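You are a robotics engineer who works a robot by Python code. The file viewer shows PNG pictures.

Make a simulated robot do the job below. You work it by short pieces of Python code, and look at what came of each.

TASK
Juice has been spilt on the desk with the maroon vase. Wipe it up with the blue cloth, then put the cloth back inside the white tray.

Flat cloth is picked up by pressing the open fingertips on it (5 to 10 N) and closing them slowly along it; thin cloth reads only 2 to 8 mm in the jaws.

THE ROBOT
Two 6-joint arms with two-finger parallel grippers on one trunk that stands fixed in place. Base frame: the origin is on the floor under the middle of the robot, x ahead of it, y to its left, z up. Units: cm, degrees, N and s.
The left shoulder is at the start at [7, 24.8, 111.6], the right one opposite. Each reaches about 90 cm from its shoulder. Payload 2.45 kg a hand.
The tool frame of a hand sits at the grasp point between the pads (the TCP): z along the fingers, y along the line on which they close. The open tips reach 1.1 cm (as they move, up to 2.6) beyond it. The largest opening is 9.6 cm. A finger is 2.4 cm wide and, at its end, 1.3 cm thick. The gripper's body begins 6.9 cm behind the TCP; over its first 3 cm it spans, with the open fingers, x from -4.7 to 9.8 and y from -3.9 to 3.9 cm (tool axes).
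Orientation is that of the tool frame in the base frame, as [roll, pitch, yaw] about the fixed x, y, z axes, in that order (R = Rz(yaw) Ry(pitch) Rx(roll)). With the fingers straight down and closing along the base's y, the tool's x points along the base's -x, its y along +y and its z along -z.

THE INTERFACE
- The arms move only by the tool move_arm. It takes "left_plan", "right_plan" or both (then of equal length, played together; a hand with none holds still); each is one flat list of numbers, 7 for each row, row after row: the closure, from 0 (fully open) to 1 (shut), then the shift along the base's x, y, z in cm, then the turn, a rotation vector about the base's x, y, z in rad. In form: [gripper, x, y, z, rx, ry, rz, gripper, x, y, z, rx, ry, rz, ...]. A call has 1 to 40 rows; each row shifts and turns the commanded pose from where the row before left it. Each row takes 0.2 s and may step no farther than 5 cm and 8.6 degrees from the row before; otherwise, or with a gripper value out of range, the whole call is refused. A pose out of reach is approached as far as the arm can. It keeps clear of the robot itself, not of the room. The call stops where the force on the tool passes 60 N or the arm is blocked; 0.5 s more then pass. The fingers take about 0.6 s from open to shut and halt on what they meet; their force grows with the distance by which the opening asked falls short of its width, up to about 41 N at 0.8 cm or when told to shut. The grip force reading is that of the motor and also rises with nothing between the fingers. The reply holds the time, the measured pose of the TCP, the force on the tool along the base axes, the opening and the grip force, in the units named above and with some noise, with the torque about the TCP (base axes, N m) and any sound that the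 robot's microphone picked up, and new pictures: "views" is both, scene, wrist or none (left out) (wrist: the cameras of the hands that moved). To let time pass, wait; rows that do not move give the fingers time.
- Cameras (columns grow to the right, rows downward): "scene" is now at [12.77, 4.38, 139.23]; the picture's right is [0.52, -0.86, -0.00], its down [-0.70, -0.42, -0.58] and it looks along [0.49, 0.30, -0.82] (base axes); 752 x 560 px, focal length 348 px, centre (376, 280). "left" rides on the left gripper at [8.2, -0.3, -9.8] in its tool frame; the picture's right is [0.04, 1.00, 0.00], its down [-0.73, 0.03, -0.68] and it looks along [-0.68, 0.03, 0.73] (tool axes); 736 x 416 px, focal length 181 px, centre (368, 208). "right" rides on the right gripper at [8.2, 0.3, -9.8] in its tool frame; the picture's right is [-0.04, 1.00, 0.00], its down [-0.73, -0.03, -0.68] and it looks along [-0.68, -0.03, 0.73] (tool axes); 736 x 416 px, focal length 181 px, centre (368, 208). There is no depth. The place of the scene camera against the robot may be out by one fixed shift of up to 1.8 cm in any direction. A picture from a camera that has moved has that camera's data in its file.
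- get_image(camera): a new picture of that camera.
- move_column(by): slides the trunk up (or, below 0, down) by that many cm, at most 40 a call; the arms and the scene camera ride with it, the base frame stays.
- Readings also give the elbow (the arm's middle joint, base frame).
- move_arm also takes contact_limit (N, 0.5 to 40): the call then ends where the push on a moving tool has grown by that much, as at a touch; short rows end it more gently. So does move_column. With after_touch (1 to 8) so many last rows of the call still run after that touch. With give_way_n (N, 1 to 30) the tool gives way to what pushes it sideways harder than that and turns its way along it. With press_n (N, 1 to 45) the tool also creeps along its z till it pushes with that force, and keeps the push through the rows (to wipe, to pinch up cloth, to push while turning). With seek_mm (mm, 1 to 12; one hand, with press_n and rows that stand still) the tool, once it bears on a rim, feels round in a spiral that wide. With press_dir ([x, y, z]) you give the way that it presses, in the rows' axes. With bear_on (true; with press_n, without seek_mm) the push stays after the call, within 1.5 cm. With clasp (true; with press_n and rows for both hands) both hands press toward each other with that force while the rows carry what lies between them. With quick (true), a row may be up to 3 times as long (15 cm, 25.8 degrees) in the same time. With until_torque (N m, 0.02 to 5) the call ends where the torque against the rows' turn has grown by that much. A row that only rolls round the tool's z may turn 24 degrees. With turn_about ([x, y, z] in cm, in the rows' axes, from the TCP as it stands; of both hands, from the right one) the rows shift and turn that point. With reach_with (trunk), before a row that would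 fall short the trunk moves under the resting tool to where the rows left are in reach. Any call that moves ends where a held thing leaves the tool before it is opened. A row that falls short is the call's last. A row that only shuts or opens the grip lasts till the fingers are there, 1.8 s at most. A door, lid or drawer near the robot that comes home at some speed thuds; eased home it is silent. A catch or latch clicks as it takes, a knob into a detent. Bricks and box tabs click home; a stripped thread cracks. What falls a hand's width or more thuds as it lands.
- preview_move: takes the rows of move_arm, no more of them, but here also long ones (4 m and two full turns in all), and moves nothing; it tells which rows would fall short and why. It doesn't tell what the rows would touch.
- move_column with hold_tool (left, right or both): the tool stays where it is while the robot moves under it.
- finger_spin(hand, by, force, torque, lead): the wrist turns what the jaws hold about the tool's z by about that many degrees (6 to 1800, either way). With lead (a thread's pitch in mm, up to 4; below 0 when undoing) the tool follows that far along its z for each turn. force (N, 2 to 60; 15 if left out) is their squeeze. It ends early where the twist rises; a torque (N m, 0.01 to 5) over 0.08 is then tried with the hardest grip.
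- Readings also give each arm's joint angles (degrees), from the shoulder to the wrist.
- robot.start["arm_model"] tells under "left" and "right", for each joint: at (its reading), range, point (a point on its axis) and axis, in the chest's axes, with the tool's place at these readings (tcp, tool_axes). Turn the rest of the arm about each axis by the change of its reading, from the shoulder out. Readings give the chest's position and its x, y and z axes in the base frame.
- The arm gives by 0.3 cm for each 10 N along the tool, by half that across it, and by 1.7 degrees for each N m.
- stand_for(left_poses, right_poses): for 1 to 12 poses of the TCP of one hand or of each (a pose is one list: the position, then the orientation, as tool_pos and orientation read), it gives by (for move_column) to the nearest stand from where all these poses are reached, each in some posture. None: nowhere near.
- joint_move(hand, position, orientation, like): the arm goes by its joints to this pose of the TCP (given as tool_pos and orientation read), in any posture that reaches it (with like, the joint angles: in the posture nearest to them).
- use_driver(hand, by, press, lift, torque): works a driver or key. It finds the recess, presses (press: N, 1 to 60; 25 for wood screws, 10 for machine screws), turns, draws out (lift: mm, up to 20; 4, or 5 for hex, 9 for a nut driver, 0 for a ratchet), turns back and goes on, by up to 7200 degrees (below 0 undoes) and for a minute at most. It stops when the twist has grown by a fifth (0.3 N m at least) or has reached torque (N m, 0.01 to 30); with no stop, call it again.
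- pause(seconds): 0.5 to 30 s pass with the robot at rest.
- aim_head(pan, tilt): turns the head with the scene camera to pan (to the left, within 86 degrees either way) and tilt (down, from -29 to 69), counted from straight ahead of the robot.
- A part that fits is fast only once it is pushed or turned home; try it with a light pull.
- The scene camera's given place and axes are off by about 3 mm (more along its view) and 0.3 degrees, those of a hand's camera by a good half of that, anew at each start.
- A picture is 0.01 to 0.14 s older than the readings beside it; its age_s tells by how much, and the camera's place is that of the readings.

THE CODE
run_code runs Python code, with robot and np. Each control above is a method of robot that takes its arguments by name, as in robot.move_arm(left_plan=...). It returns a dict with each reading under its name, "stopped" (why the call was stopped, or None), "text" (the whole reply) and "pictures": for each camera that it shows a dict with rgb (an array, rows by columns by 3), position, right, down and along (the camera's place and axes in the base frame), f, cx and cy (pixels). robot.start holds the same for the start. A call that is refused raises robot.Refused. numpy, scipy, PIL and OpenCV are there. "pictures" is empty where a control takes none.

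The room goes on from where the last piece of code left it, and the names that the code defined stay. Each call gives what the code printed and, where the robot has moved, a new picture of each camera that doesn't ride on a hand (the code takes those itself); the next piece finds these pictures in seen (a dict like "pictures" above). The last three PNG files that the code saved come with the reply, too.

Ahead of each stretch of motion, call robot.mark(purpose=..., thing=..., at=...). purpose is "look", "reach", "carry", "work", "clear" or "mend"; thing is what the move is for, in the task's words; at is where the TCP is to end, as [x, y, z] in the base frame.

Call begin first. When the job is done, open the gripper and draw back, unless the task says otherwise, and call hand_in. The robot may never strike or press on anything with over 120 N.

Request:
begin()

```text
The code runs in /workdir/runs/start0.
t: 0.0
left_tool_pos: [67.96, 24.86, 100.81]
left_orientation: [180.0, 0.0, -180.0]
left_wrist_force: [-0.1, 0.2, 0.4]
left_wrist_torque: [-0.05, 0.0, 0.02]
left_opening: 9.62
left_gripper_force: 0.1
left_joint angles: [129.1, 0.0, 0.0, 65.2, 0.0, -63.6, 0.0]
left_elbow: [38.14, 24.6, 132.59]
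right_tool_pos: [66.06, -9.67, 100.96]
right_orientation: [-180.0, -0.1, 180.0]
right_wrist_force: [0.2, 1.9, -0.9]
right_wrist_torque: [0.0, 0.02, 0.02]
right_opening: 9.61
right_gripper_force: 0.1
right_joint angles: [130.5, -16.4, 0.0, 65.2, 11.6, -64.4, 7.6]
right_elbow: [36.34, -14.26, 132.67]
trunk travel left (down, up): [-60.0, 24.0]
chest position: [0.45, -0.0, 111.55]
chest axes: [[1.0, 0.0, -0.0048], [0.0, 1.0, -0.0006], [0.0048, 0.0006, 1.0]]
head pan, tilt: [31.2, 54.5]
at 0 s; pictures: scene
```

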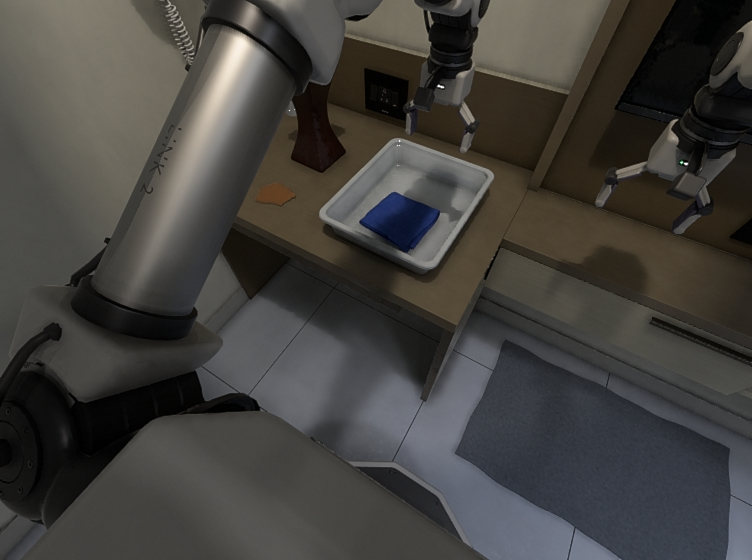

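```python
from PIL import Image
import json
print({k:(v if k not in('pictures','arm_model') else '..') for k,v in robot.start.items()})
print(robot.start['arm_model'])
P={}
for c in ['scene','left','right']:
    r=robot.get_image(camera=c)
    p=r['pictures'][c]; P[c]=p
    print(c,{k:v for k,v in p.items() if k!='rgb'})
Image.fromarray(P['scene']['rgb']).crop((200,60,560,330)).resize((1440,1080),Image.LANCZOS).save('s.png')
Image.fromarray(P['left']['rgb']).resize((1472,832),Image.LANCZOS).save('l.png')
Image.fromarray(P['right']['rgb']).resize((1472,832),Image.LANCZOS).save('r.png')
```

```text
{'stopped': None, 'text': 't: 0.0\nleft_tool_pos: [67.96, 24.86, 100.81]\nleft_orientation: [180.0, 0.0, -180.0]\nleft_wrist_force: [-0.1, 0.2, 0.4]\nleft_wrist_torque: [-0.05, 0.0, 0.02]\nleft_opening: 9.62\nleft_gripper_force: 0.1\nleft_joint angles: [129.1, 0.0, 0.0, 65.2, 0.0, -63.6, 0.0]\nleft_elbow: [38.14, 24.6, 132.59]\nright_tool_pos: [66.06, -9.67, 100.96]\nright_orientation: [-180.0, -0.1, 180.0]\nright_wrist_force: [0.2, 1.9, -0.9]\nright_wrist_torque: [0.0, 0.02, 0.02]\nright_opening: 9.61\nright_gripper_force: 0.1\nright_joint angles: [130.5, -16.4, 0.0, 65.2, 11.6, -64.4, 7.6]\nright_elbow: [36.34, -14.26, 132.67]\ntrunk travel left (down, up): [-60.0, 24.0]\nchest position: [0.45, -0.0, 111.55]\nchest axes: [[1.0, 0.0, -0.0048], [0.0, 1.0, -0.0006], [0.0048, 0.0006, 1.0]]\nhead pan, tilt: [31.2, 54.5]', 't': 0.0, 'left_tool_pos': [67.96, 24.86, 100.81], 'left_orientation': [180.0, 0.0, -180.0], 'left_wrist_force': [-0.1, 0.2, 0.4], 'left_wrist_torque': [-0.05, 0.0, 0.02], 'left_opening': 9.62, 'left_gripper_force': 0.1, 'left_joint angles': [129.1, 0.0, 0.0, 65.2, 0.0, -63.6, 0.0], 'left_elbow': [38.14, 24.6, 132.59], 'right_tool_pos': [66.06, -9.67, 100.96], 'right_orientation':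 [-180.0, -0.1, 180.0], 'right_wrist_force': [0.2, 1.9, -0.9], 'right_wrist_torque': [0.0, 0.02, 0.02], 'right_opening': 9.61, 'right_gripper_force': 0.1, 'right_joint angles': [130.5, -16.4, 0.0, 65.2, 11.6, -64.4, 7.6], 'right_elbow': [36.34, -14.26, 132.67], 'trunk travel left (down, up)': [-60.0, 24.0], 'chest position': [0.45, -0.0, 111.55], 'chest axes': [[1.0, 0.0, -0.0048], [0.0, 1.0, -0.0006], [0.0048, 0.0006, 1.0]], 'head pan, tilt': [31.2, 54.5], 'pictures': '..', 'arm_model': '..'}
{'left': {'at': [129.07, 0.01, 0.0, 65.21, 0.0, -63.64, -0.01], 'range': [[-66.0, 170.0], [-23.0, 147.0], [0.0, 0.0], [2.0, 144.0], [-164.0, 164.0], [-115.0, 115.0], [-172.0, 172.0]], 'point': [[6.46, 17.52, 0.07], [6.46, 24.75, 0.07], [15.18, 24.75, 7.22], [37.49, 24.74, 21.5], [47.8, 24.74, 19.94], [66.84, 24.75, 10.71], [66.89, 24.75, 5.21]], 'axis': [[0.0, -1.0, -0.0006], [-0.6339, -0.0005, 0.7734], [0.0, 0.0, 0.0], [-0.0001, 1.0, 0.0006], [-0.8998, -0.0003, 0.4364], [0.0001, -1.0, -0.0006], [-0.0086, -0.0006, 1.0]], 'slides': [False, False, False, False, False, False, False], 'tcp': [67.02, 24.76, -9.95], 'tool_axes': [[-1.0, 0.0, -0.0086], [0.0, 1.0, 0.0006], [0.0086, 0.0006, -1.0]]}, 'right': {'at': [130.46, -16.36, 0.0, 65.19, 11.65, -64.36, 7.55], 'range': [[-66.0, 170.0], [-23.0, 147.0], [0.0, 0.0], [2.0, 144.0], [-164.0, 164.0], [-115.0, 115.0], [-172.0, 172.0]], 'point': [[6.46, -17.66, 0.05], [6.46, -24.89, 0.04], [14.66, -21.72, 7.1], [35.81, -14.32, 21.23], [45.94, -12.35, 19.75], [64.93, -9.85, 10.76], [64.98, -9.84, 5.26]], 'axis': [[0.0, -1.0, -0.0006], [0.6526, 0.0005, -0.7577], [0.0, 0.0, 0.0], [-0.2134, 0.9596, -0.1832], [0.8975, 0.1185, -0.4249], [0.1311, -0.9914, 0.0005], [0.0087, 0.0007, -1.0]], 'slides': [False, False, False, False, False, False, False], 'tcp':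 [65.11, -9.83, -9.9], 'tool_axes': [[-1.0, 0.0003, -0.0087], [0.0003, 1.0, 0.0007], [0.0087, 0.0007, -1.0]]}}
scene {'position': array([ 12.77,   4.38, 139.23]), 'right': array([ 0.5177, -0.8555, -0.0019]), 'down': array([-0.6996, -0.4221, -0.5766]), 'along': array([ 0.4925,  0.2999, -0.817 ]), 'f': 348.2, 'cx': 376.0, 'cy': 280.0, 'age_s': 0.033}
left {'position': array([ 59.88,  24.59, 110.82]), 'right': array([-0.0395,  0.9992, -0.0011]), 'down': array([0.7341, 0.0298, 0.6785]), 'along': array([ 0.6779,  0.0261, -0.7347]), 'f': 180.9, 'cx': 368.0, 'cy': 208.0, 'age_s': 0.046}
right {'position': array([ 57.84,  -9.42, 110.81]), 'right': array([ 4.120e-02,  9.992e-01, -2.000e-04]), 'down': array([ 0.7344, -0.03  ,  0.6781]), 'along': array([ 0.6774, -0.0282, -0.735 ]), 'f': 180.9, 'cx': 368.0, 'cy': 208.0, 'age_s': 0.042}
at 0 s; pictures: s.png, l.png, r.png
```

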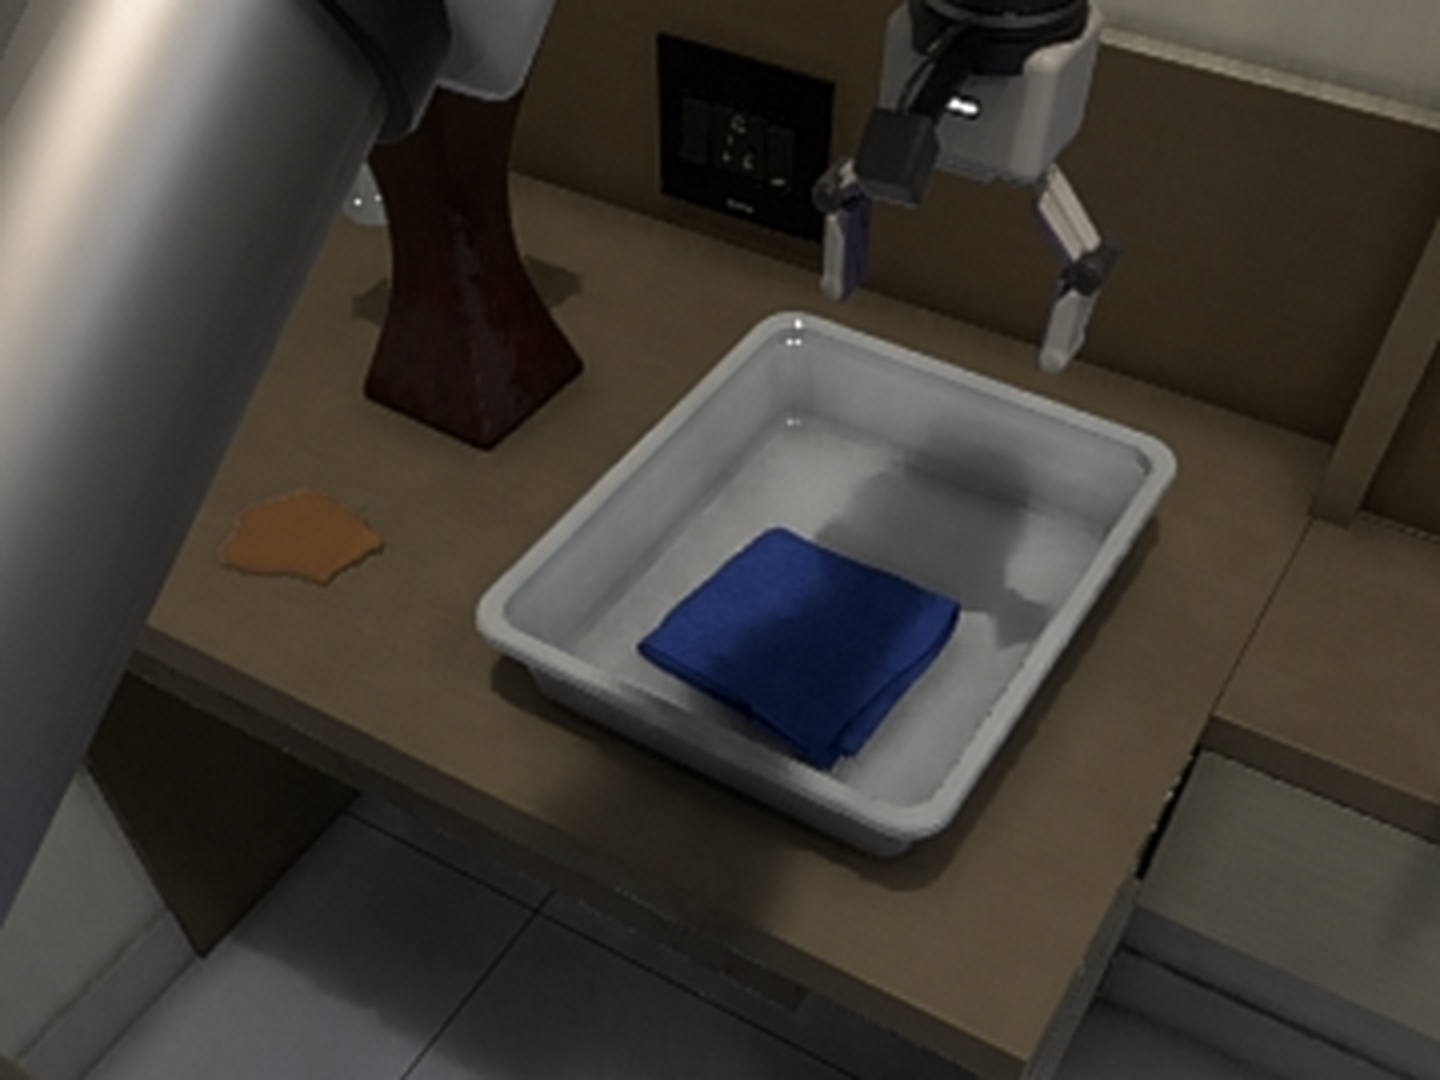

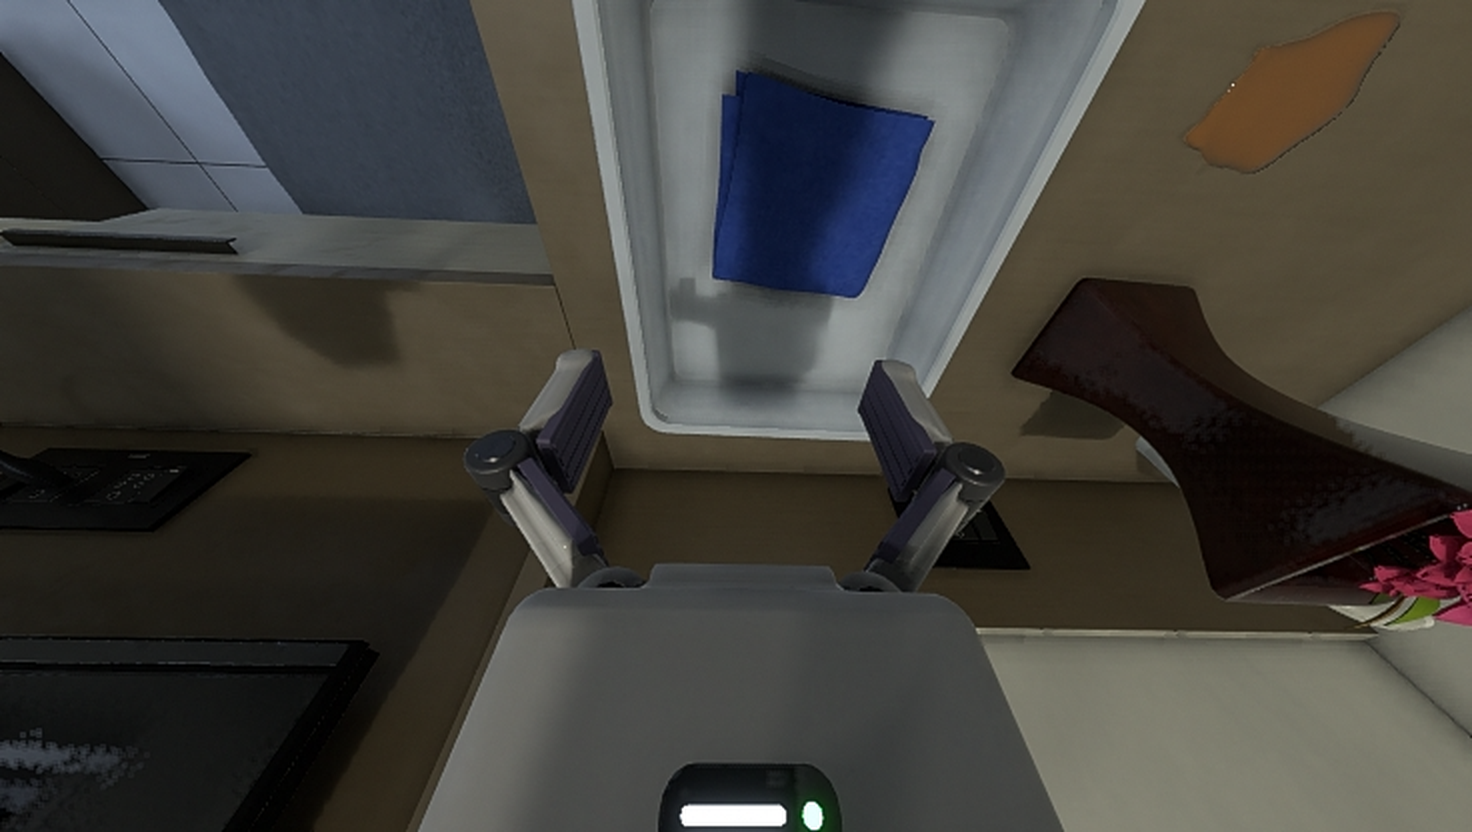

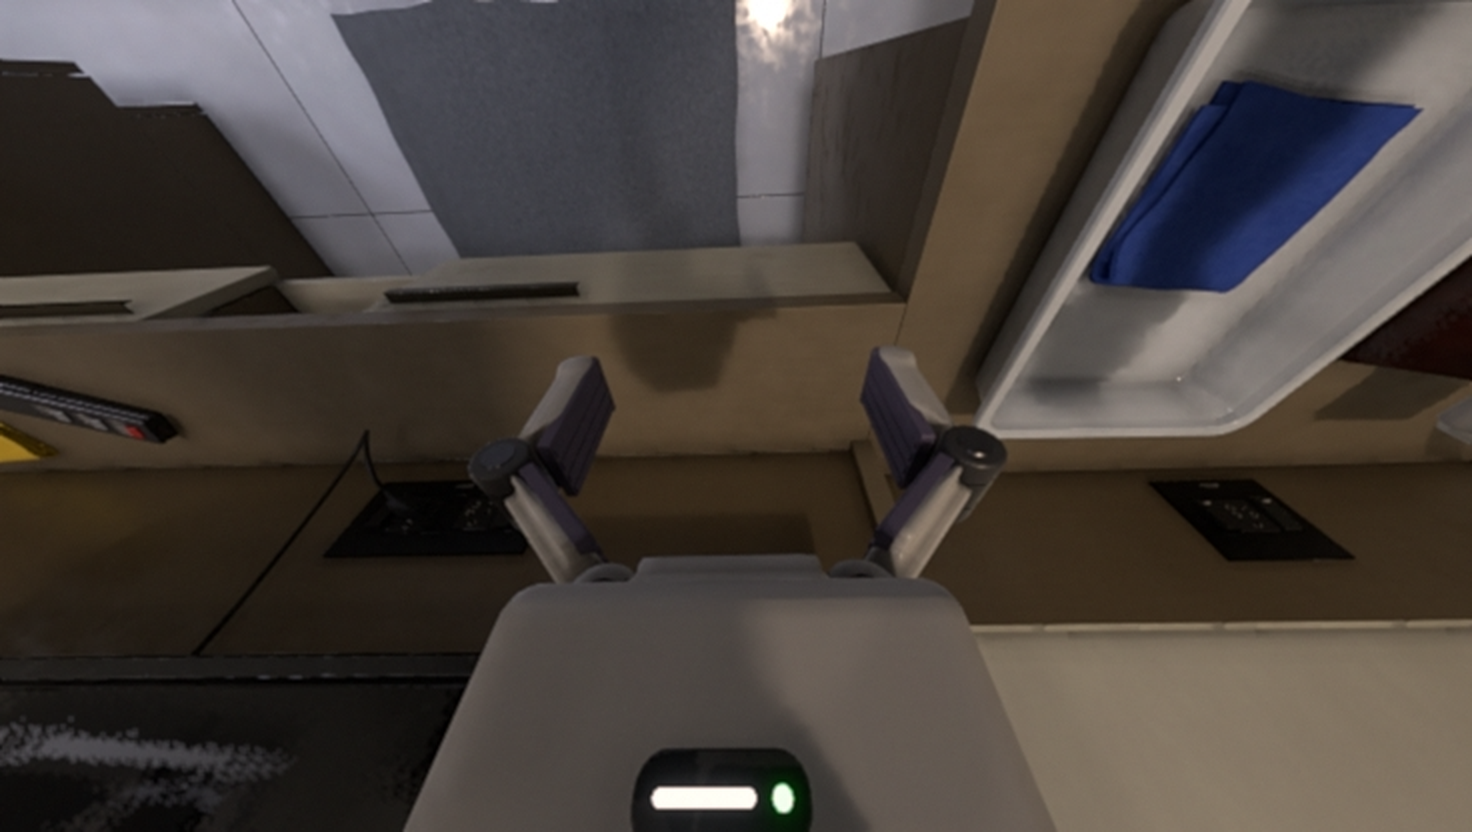

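```python
def ray(p,u,v):
    d=p['along']+p['right']*(u-p['cx'])/p['f']+p['down']*(v-p['cy'])/p['f']
    return np.array(p['position'],float),d/np.linalg.norm(d)
def tri(obs):
    A=np.zeros((3,3));b=np.zeros(3);rs=[]
    for p,u,v in obs:
        o,d=ray(p,u,v);M=np.eye(3)-np.outer(d,d);A+=M;b+=M@o;rs.append((o,M))
    x=np.linalg.solve(A,b)
    return x.round(2),[round(float(np.linalg.norm(M@(x-o))),2) for o,M in rs]
def onz(p,u,v,z):
    o,d=ray(p,u,v);return (o+d*(z-o[2])/d[2]).round(2)
def proj(p,x):
    d=np.array(x)-p['position'];z=d@p['along']
    return p['cx']+p['f']*(d@p['right'])/z,p['cy']+p['f']*(d@p['down'])/z
S=lambda u,v:(P['scene'],200+u/4,60+v/4)
L=lambda u,v:(P['left'],u/2,v/2)
R=lambda u,v:(P['right'],u/2,v/2)
pts={'A':[S(640,648),L(933,121),R(1420,108)],'B':[S(780,528),L(860,296),R(1226,291)],'C':[S(958,605),L(714,277),R(1108,282)],'D':[S(830,765),L(738,71),R(1223,82)],
'v1':[S(487,449),L(1083,279)],'v2':[S(583,368),L(1013,375)],'v3':[S(365,393),L(1194,288)],'sp':[S(383,543),L(1186,140)],'sp2':[S(222,560),L(1398,14)],
'trayFR':[S(1170,455),L(648,428),R(978,430)],'deskjoin':[S(1213,715),L(554,285),R(907,300)]}
for k,o in pts.items():
    print(k,tri(o), tri(o[1:]) if len(o)>2 else '')
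```

```text
A (array([61.43, 38.37, 78.29]), [0.73, 0.09, 0.68]) (array([61.28, 38.82, 77.24]), [0.11, 0.11])
B (array([74.44, 36.41, 78.5 ]), [1.0, 0.46, 0.84]) (array([74.65, 37.23, 76.96]), [0.07, 0.07])
C (array([72.4 , 23.  , 80.14]), [0.92, 0.28, 0.8]) (array([72.41, 23.13, 79.08]), [0.16, 0.16])
D (array([59.56, 24.45, 77.63]), [0.87, 0.3, 0.87]) (array([59.28, 24.67, 76.29]), [0.05, 0.05])
v1 (array([71.84, 57.  , 78.69]), [0.65, 0.65]) 
v2 (array([82.45, 56.38, 78.9 ]), [0.61, 0.61]) 
v3 (array([72.47, 68.21, 78.44]), [0.71, 0.71]) 
sp (array([61.77, 58.22, 77.67]), [0.48, 0.48]) 
sp2 (array([55.21, 66.19, 77.47]), [0.55, 0.55]) 
trayFR (array([87.46, 16.26, 83.42]), [1.09, 0.13, 0.96]) (array([87.46, 16.15, 82.7 ]), [0.38, 0.38])
deskjoin (array([75.  ,  7.34, 76.96]), [0.92, 0.38, 0.82]) (array([75.03,  7.26, 75.86]), [0.24, 0.24])
at 0 s; pictures: none, as the robot has not moved
```

```python
from scipy.optimize import least_squares
names=[k for k in pts if k not in('C',)]
def res(s):
    out=[]
    for k in names:
        obs=[]
        for p,u,v in pts[k]:
            if p is P['scene']:
                q=dict(p);q['position']=p['position']+s;obs.append((q,u,v))
            else: obs.append((p,u,v))
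        A=np.zeros((3,3));b=np.zeros(3);rs=[]
        for p,u,v in obs:
            o,d=ray(p,u,v);M=np.eye(3)-np.outer(d,d);A+=M;b+=M@o;rs.append((o,M))
        x=np.linalg.solve(A,b)
        for o,M in rs: out+=list(M@(x-o))
    return np.r_[out,0.1*s]
sh=least_squares(res,np.zeros(3)).x;print(sh)
def fix(p):
    q=dict(p);q['position']=np.array(p['position'])+sh;return q
SC=fix(P['scene'])
for k,o in pts.items():
    print(k,tri([((SC if p is P['scene'] else p),u,v) for p,u,v in o]))
import cv2
def ortho(p,z,x0=40,x1=105,y0=0,y1=90,s=12):
    # rows: x decreasing downward ; cols: y decreasing to right
    xs=np.arange(x1,x0,-1/s);ys=np.arange(y1,y0,-1/s)
    X,Y=np.meshgrid(xs,ys,indexing='ij')
    D=np.stack([X,Y,np.full_like(X,z)],-1)-p['position']
    zz=D@p['along'];u=p['cx']+p['f']*(D@p['right'])/zz;v=p['cy']+p['f']*(D@p['down'])/zz
    u[zz<0]=-1
    im=cv2.remap(np.ascontiguousarray(p['rgb']),(u-.5).astype(np.float32),(v-.5).astype(np.float32),cv2.INTER_CUBIC)
    im=np.clip(im.astype(float)*1.5,0,255).astype(np.uint8)
    for x in range(int(np.ceil(x0/5)*5),x1,5):
        r=int((x1-x)*s);cv2.line(im,(0,r),(15,r),(255,255,0),1);cv2.putText(im,str(x),(16,r+4),0,.45,(255,255,0))
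        for y in range(int(np.ceil(y0/5)*5),y1,5):
            cv2.circle(im,(int((y1-y)*s),r),1,(255,255,0),-1)
    for y in range(int(np.ceil(y0/5)*5),y1,5):
        c=int((y1-y)*s);cv2.putText(im,str(y),(c-8,14),0,.45,(255,255,0))
    return im
Image.fromarray(ortho(SC,76)).save('o1.png');Image.fromarray(ortho(P['left'],76)).save('o2.png')
```

```text
[-1.40024494 -0.30463132 -1.02574492]
A (array([61.25, 38.96, 76.98]), [0.14, 0.16, 0.15])
B (array([74.55, 36.89, 77.29]), [0.2, 0.21, 0.13])
C (array([72.42, 23.17, 79.03]), [0.05, 0.18, 0.14])
D (array([59.29, 24.69, 76.36]), [0.08, 0.04, 0.08])
v1 (array([72.67, 59.02, 75.84]), [0.1, 0.1])
v2 (array([84.54, 59.02, 75.37]), [0.04, 0.04])
v3 (array([72.99, 70.18, 76.14]), [0.06, 0.06])
sp (array([61.82, 59.84, 75.28]), [0.06, 0.06])
sp2 (array([54.9 , 67.71, 75.46]), [0.05, 0.05])
trayFR (array([87.47, 16.25, 82.68]), [0.16, 0.4, 0.37])
deskjoin (array([75.04,  7.23, 75.83]), [0.06, 0.25, 0.23])
at 0 s; pictures: o1.png, o2.png
```

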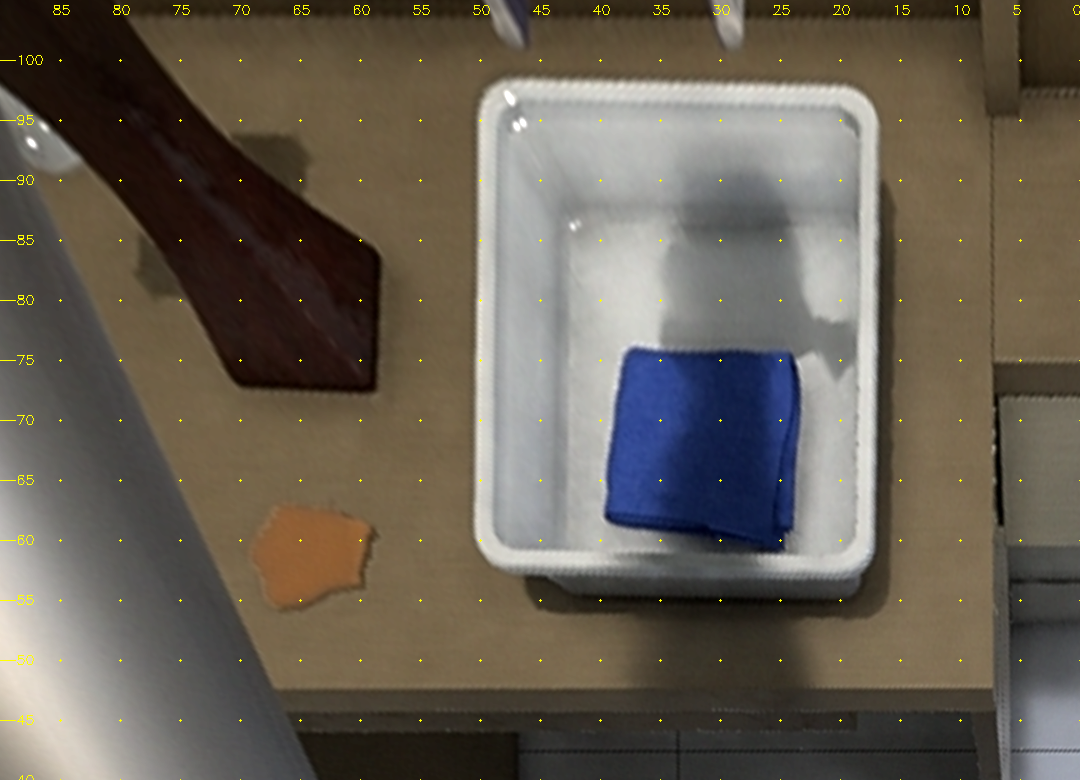

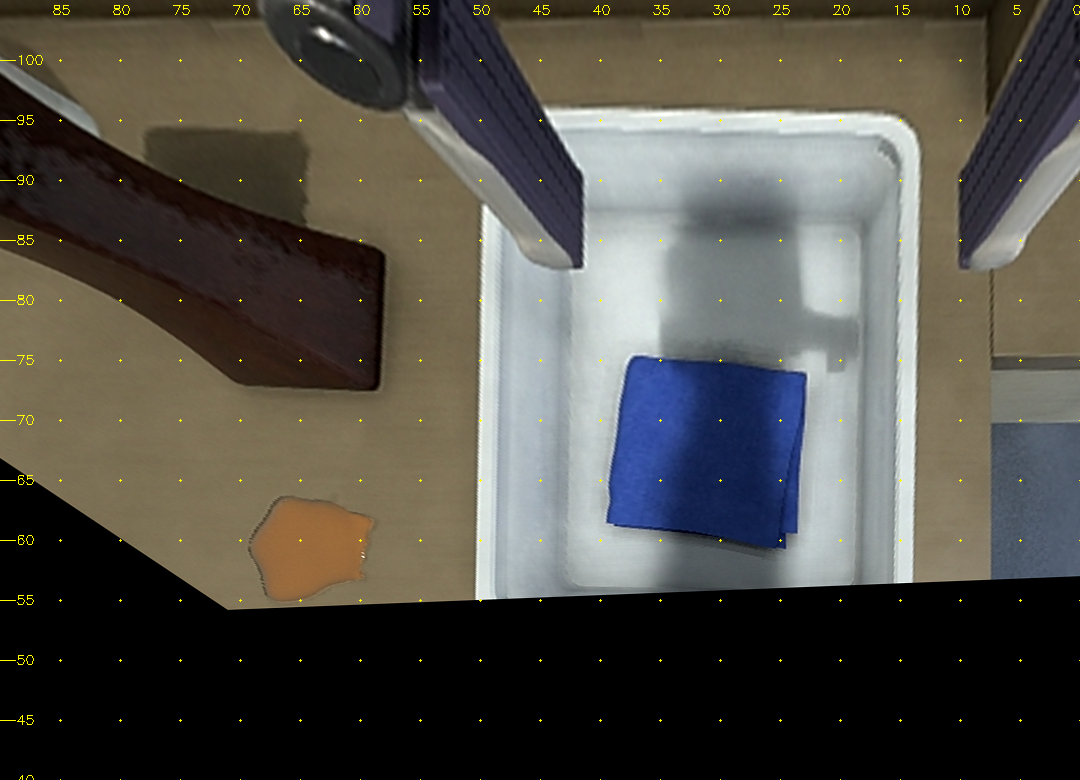

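```python
def ony(p,u,v,y):
    o,d=ray(p,u,v);return (o+d*(y-o[1])/d[1]).round(2)
print('vase top',ony(*L(1225,598),59),ony(*L(1465,505),59), 'flower',ony(*L(1365,587),58),ony(*L(1365,587),62))
def br(im,g=0.6): return (255*(im/255.)**g).astype(np.uint8)
a=Image.fromarray(br(P['left']['rgb'])).crop((335,20,485,165)).resize((900,870),Image.LANCZOS)
b=Image.fromarray(br(P['right']['rgb'])).crop((535,25,720,160)).resize((1110,810),Image.LANCZOS)
c=Image.fromarray(br(P['scene']['rgb'])).crop((350,180,450,260)).resize((1000,800),Image.LANCZOS)
a.save('a.png');b.save('b.png');c.save('c.png')
print(robot.stand_for(left_poses=[[67.3,31,77,180,0,180],[55,68,77,180,0,180],[63,68,77,180,0,180],[59,64,100,180,0,180]]))
r=robot.preview_move(left_plan=[0,-0.7,6.2,-23.5,0,0,0, 1,0,0,22,0,0,0, 1,-8.3,33,0,0,0,0, 1,0,0,-22,0,0,0, 1,4,6,0,0,0,0, 1,-9,0,0,0,0,0]);print(r['text'] if isinstance(r,dict) else r)
```

```text
vase top [ 84.45  59.   101.06] [ 72.97  59.   101.24] flower [ 77.85  58.   103.  ] [ 80.01  62.   102.07]
{'stopped': None, 'text': 'by: None', 'by': None, 'pictures': {}}
left hand would fall short: row 5, 6 (row 5: the arm is stretched; short by 4.5 cm and 0.0 degrees; another posture of the arm reaches the last pose; with reach_with the robot looks for a place from which the rows are in reach)
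at 0 s; pictures: scene, a.png, b.png, c.png
```

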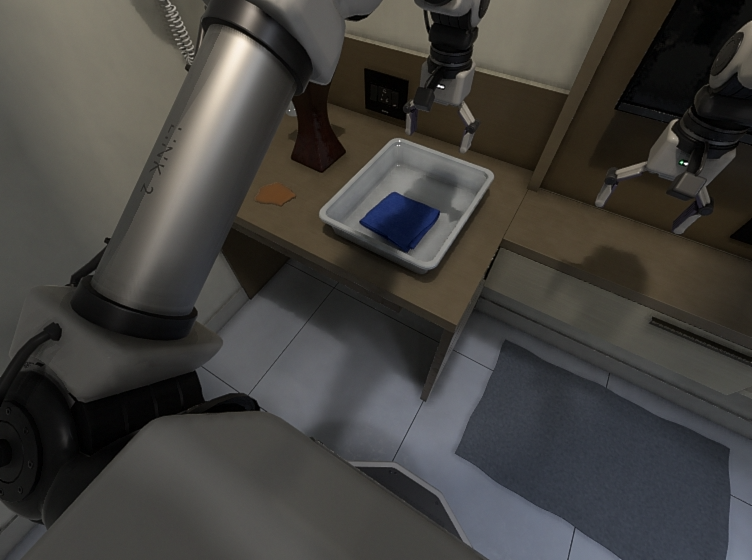

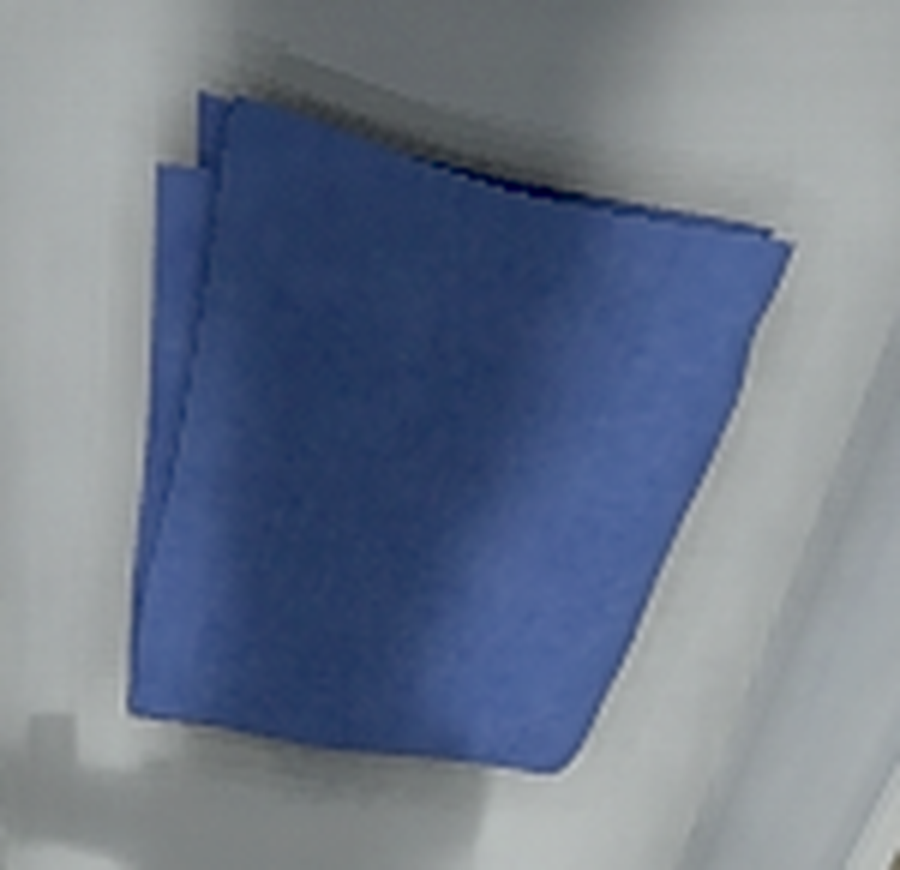

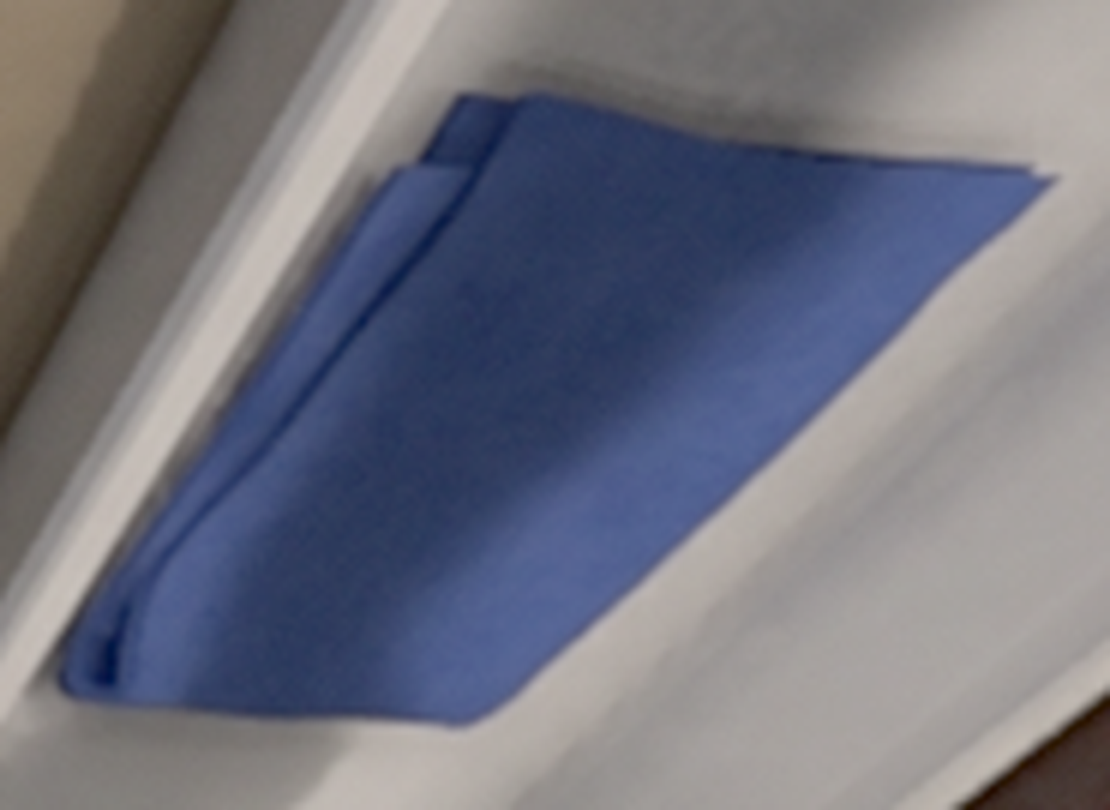

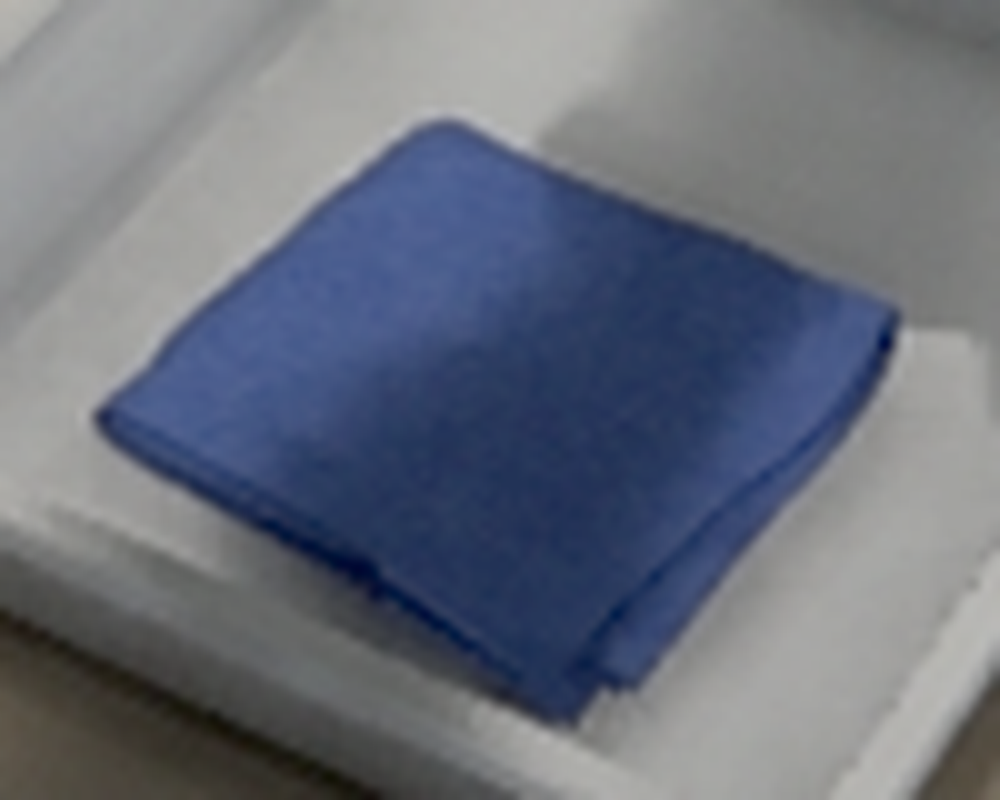

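```python
from scipy.spatial.transform import Rotation as Ro
R0=Ro.from_euler('xyz',[180,0,180],degrees=True)
def ori(yaw,tilt): # tilt>0: fingers point away from robot
    return Ro.from_euler('z',yaw,degrees=True)*Ro.from_euler('y',-tilt,degrees=True)*R0
print(ori(38,20).as_matrix().round(2))
def prev(seq,p0,r0):
    rows=[];p=np.array(p0,float);r=r0
    for g,q,o in seq:
        rows+=[g,*(np.array(q)-p),*(o*r.inv()).as_rotvec()];p=np.array(q,float);r=o
    return robot.preview_move(left_plan=[float(x) for x in rows])['text']
p0=robot.start['left_tool_pos']
for t in (10,15,20,25):
    o=ori(35,t)
    print(t,prev([(0,[67,31,78],ori(-7,0)),(1,[67,31,96],ori(-7,0)),(1,[58,58,94],o),(1,[56,58,79],o),(1,[65,60,79],o),(1,[65,69,79],o),(1,[63,72,79],o),(1,[54,72,79],o)],p0,R0))
```

```text
[[-0.74 -0.62  0.27]
 [-0.58  0.79  0.21]
 [-0.34  0.   -0.94]]
10 left hand would fall short: row 6, 7 (row 6: the arm is stretched; short by 2.3 cm and 0.0 degrees; another posture of the arm reaches the last pose; with reach_with the robot looks for a place from which the rows are in reach)
15 every row is in reach
20 every row is in reach
25 every row is in reach
at 0 s; pictures: scene
```

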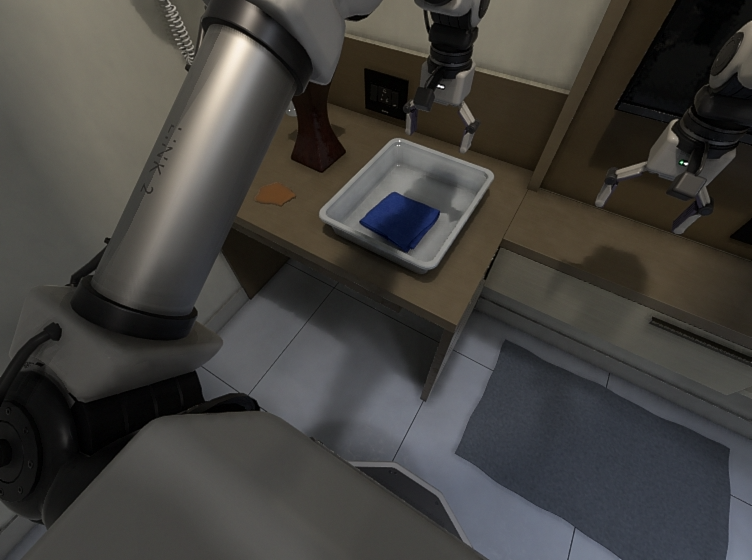

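```python
from scipy.spatial.transform import Slerp
from scipy.interpolate import PchipInterpolator
last=robot.start
def pose(r=None):
    r=r or last
    return np.array(r['left_tool_pos'],float),Ro.from_euler('xyz',r['left_orientation'],degrees=True)
def path(wps,o1,g0,g1,n,ease=True,rot_span=(0,1)):
    p0,o0=pose()
    W=np.array([p0]+[np.array(w,float) for w in wps])
    s=np.r_[0,np.cumsum(np.linalg.norm(np.diff(W,axis=0),axis=1))];s/=s[-1]
    f=PchipInterpolator(s,W)
    t=np.linspace(0,1,n+1)
    if ease: t=0.35*t+0.65*(3*t**2-2*t**3)
    Q=f(t);tr=np.clip((t-rot_span[0])/(rot_span[1]-rot_span[0]),0,1)
    O=Slerp([0,1],Ro.concatenate([o0,o1]))(tr)
    rows=[]
    for i in range(n):
        rows+=[g0+(g1-g0)*min(1,(i+1)/n*1.4),*(Q[i+1]-Q[i]),*(O[i+1]*O[i].inv()).as_rotvec()]
    return [float(x) for x in rows]
def show(r):
    global last
    last=r
    print('stopped:',r['stopped'])
    print('\n'.join(l for l in r['text'].split('\n') if not l.startswith(('right_','chest','trunk','head'))))
robot.mark(purpose='reach',thing='blue cloth',at=[67.1,31,78.5])
r=robot.move_arm(left_plan=path([[67.4,29.5,92],[67.1,31,81.5]],ori(-7,0),0,0.22,9),views='wrist');show(r)
p=r['pictures']['left'];Image.fromarray(br(p['rgb'],.75)).resize((1472,832),Image.LANCZOS).save('l.png')
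print(tri([(P['left'],430,148),]) if 0 else '')
PL1=p
```

```text
stopped: None
t: 3.2
left_tool_pos: [67.19, 30.8, 81.93]
left_orientation: [-179.9, -0.1, 173.0]
left_wrist_force: [0.8, 0.3, 0.2]
left_wrist_torque: [-0.03, 0.0, -0.02]
left_opening: 7.52
left_gripper_force: 0.0
left_joint angles: [112.5, 6.5, 0.0, 68.0, -3.5, -44.3, -10.6]
left_elbow: [42.82, 29.18, 122.99]
left joints allow a turn about the tool's z of: [160.0, -180.0]
at 3 s; pictures: scene, l.png
```

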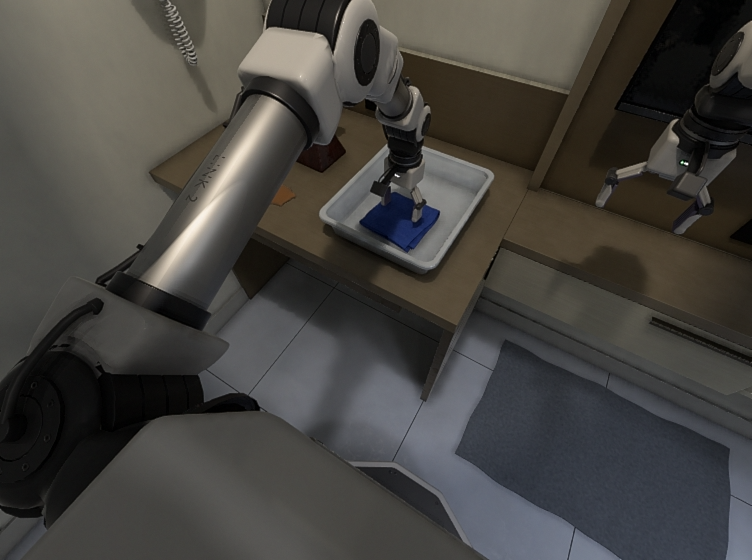

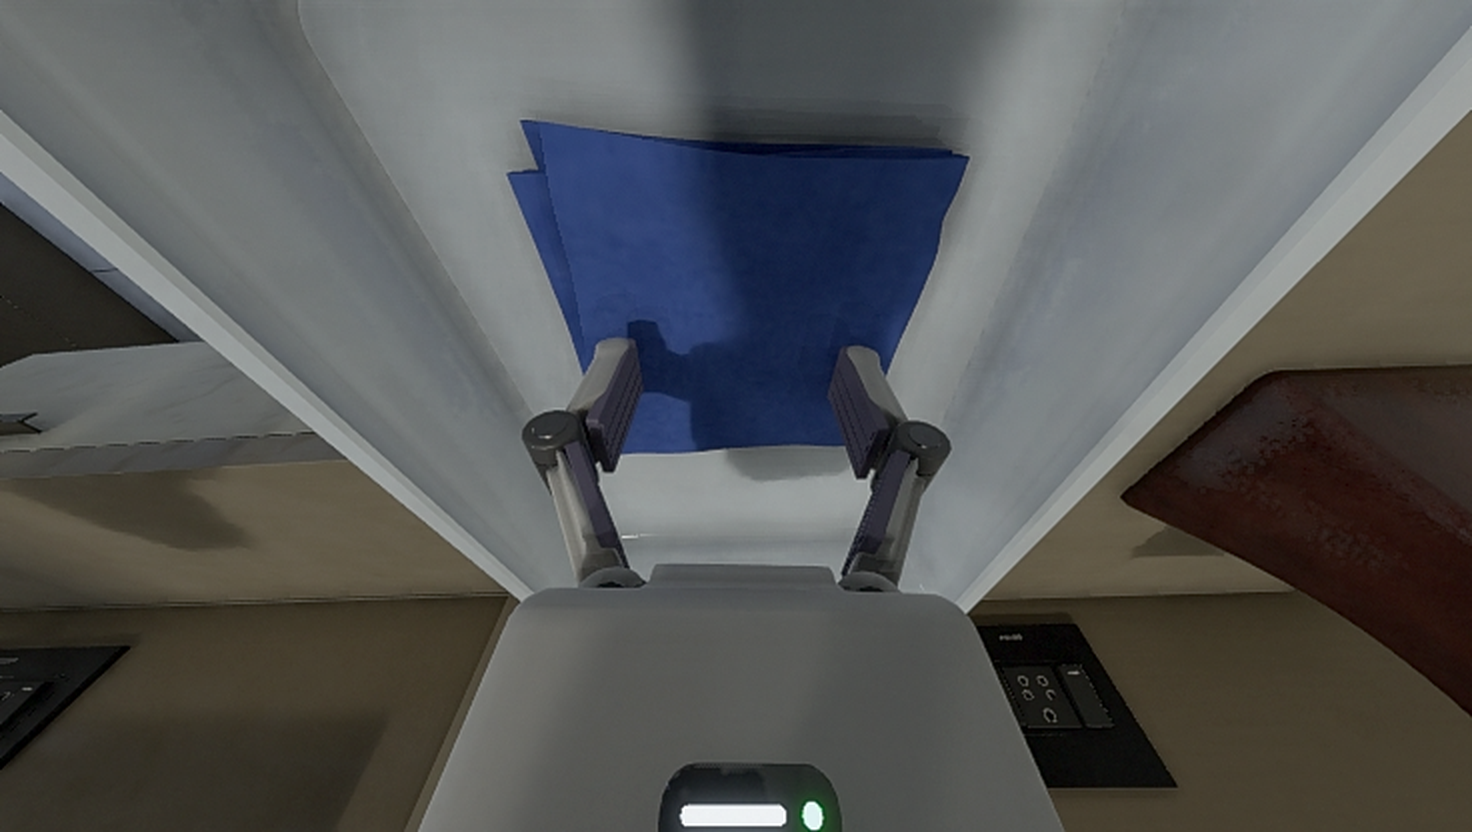

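```python
print(tri([L(933,121),(PL1,968/2,156/2)]),tri([L(738,71),(PL1,522/2,121/2)]),tri([L(1083,279),(PL1,1270/2,372/2)]),tri([L(1013,375),(PL1,1122/2,497/2)]))
r=robot.move_arm(left_plan=[0.22,0,0,-0.5,0,0,0]*11,contact_limit=4,views='wrist');show(r)
p=r['pictures']['left'];Image.fromarray(br(p['rgb'],.75)).resize((1472,832),Image.LANCZOS).save('l.png')
```

```text
(array([61.32, 38.68, 77.73]), [0.08, 0.08]) (array([59.31, 24.67, 77.05]), [0.02, 0.02]) (array([72.47, 58.56, 76.2 ]), [0.04, 0.04]) (array([84.11, 58.44, 75.93]), [0.02, 0.02])
stopped: stopped in row 8 (left hand): the force on the tool changed by as much as was asked; the commanded pose now lies on the row's line, as far along as the tool got
t: 5.3
left_tool_pos: [67.01, 31.0, 79.1]
left_orientation: [-179.9, -0.2, 173.0]
left_wrist_force: [-1.0, -0.5, 2.5]
left_wrist_torque: [0.05, 0.05, 0.0]
left_opening: 7.52
left_gripper_force: 0.5
left_joint angles: [109.1, 6.6, 0.0, 66.2, -3.1, -42.7, -11.1]
left_elbow: [42.97, 29.18, 120.66]
left joints allow a turn about the tool's z of: [160.0, -180.0]
stopped in row 8 (left hand): the force on the tool changed by as much as was asked; the commanded pose now lies on the row's line, as far along as the tool got
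at 5 s; pictures: scene, l.png
```

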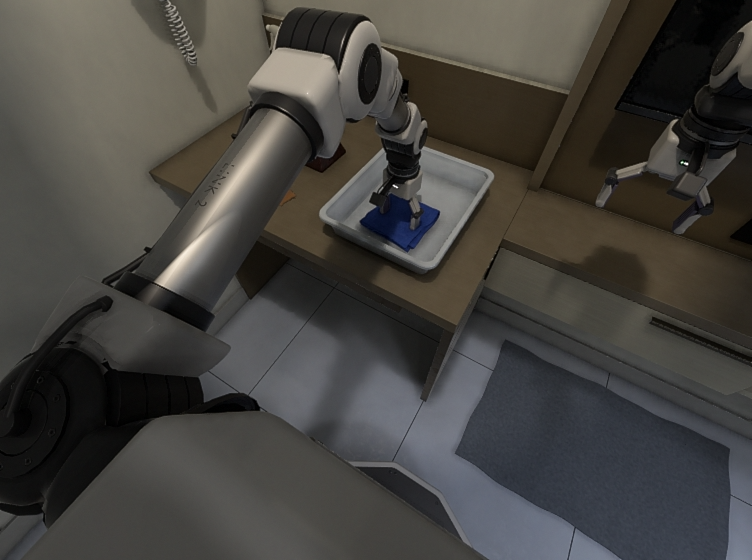

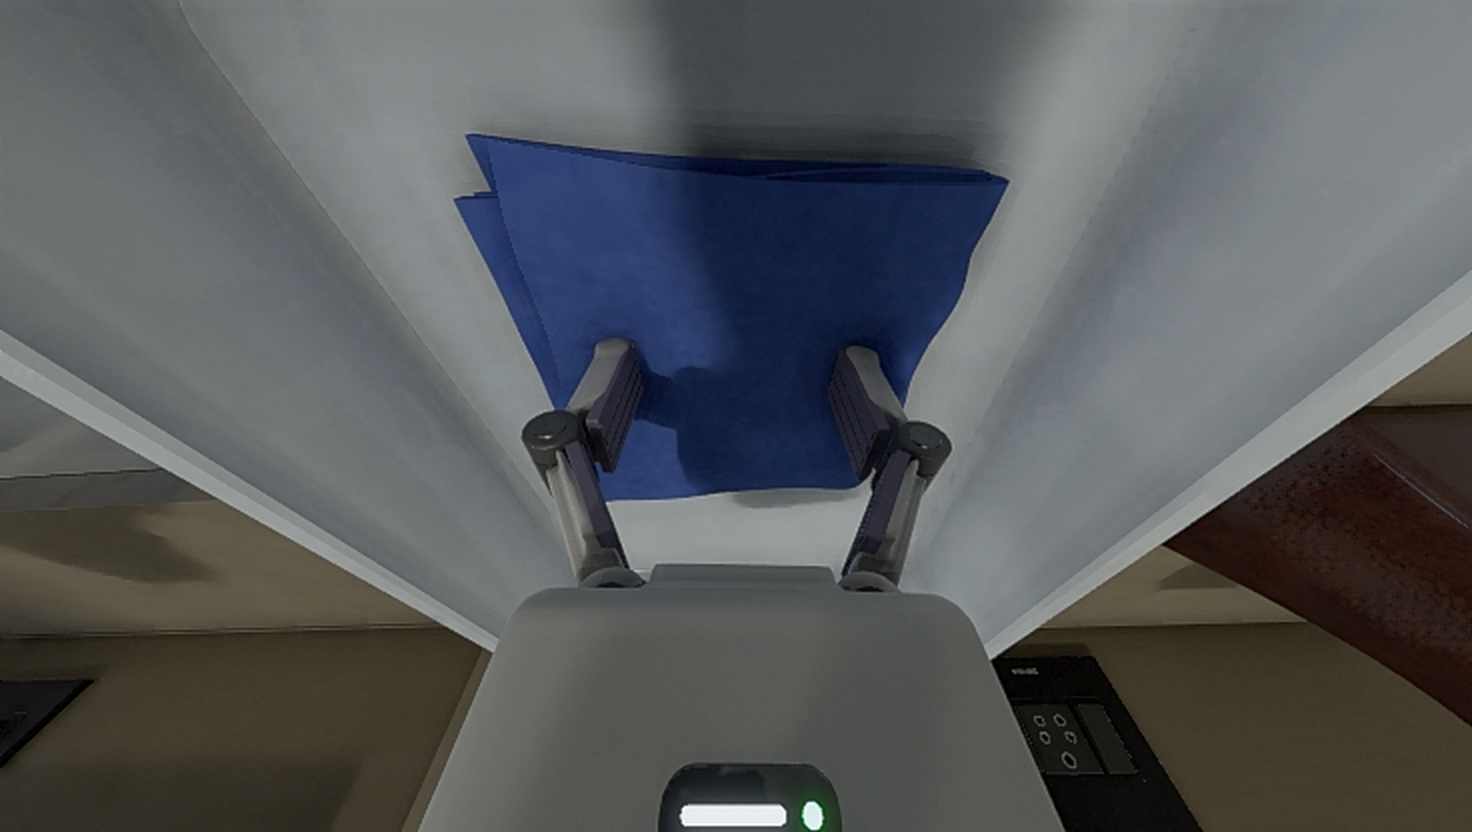

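```python
rows=[0.22,0,0,0,0,0,0]*4
for g in np.linspace(0.22,1,16)[1:]: rows+=[float(g),0,0,0,0,0,0]
rows+=[1,0,0,0,0,0,0]*2
r=robot.move_arm(left_plan=rows,press_n=7,views='wrist');show(r)
p=r['pictures']['left'];Image.fromarray(br(p['rgb'],.75)).resize((1472,832),Image.LANCZOS).save('l.png')
q=robot.get_image(camera='right')['pictures']['right'];Image.fromarray(br(q['rgb'])).crop((500,0,736,200)).resize((1180,1000),Image.LANCZOS).save('r.png')
```

```text
stopped: None
t: 12.5
left_tool_pos: [67.12, 30.88, 79.69]
left_orientation: [179.8, -0.2, 172.7]
left_wrist_force: [-0.2, 0.4, 7.7]
left_mean force: [0.16, 0.19, 7.84]
left_wrist_torque: [0.05, -0.03, -0.06]
left_opening: 1.1
left_gripper_force: 39.1
left_joint angles: [109.7, 6.4, 0.0, 66.4, -3.5, -43.2, -10.8]
left_elbow: [43.2, 28.94, 121.21]
left joints allow a turn about the tool's z of: [160.0, -180.0]
at 13 s; pictures: scene, l.png, r.png
```

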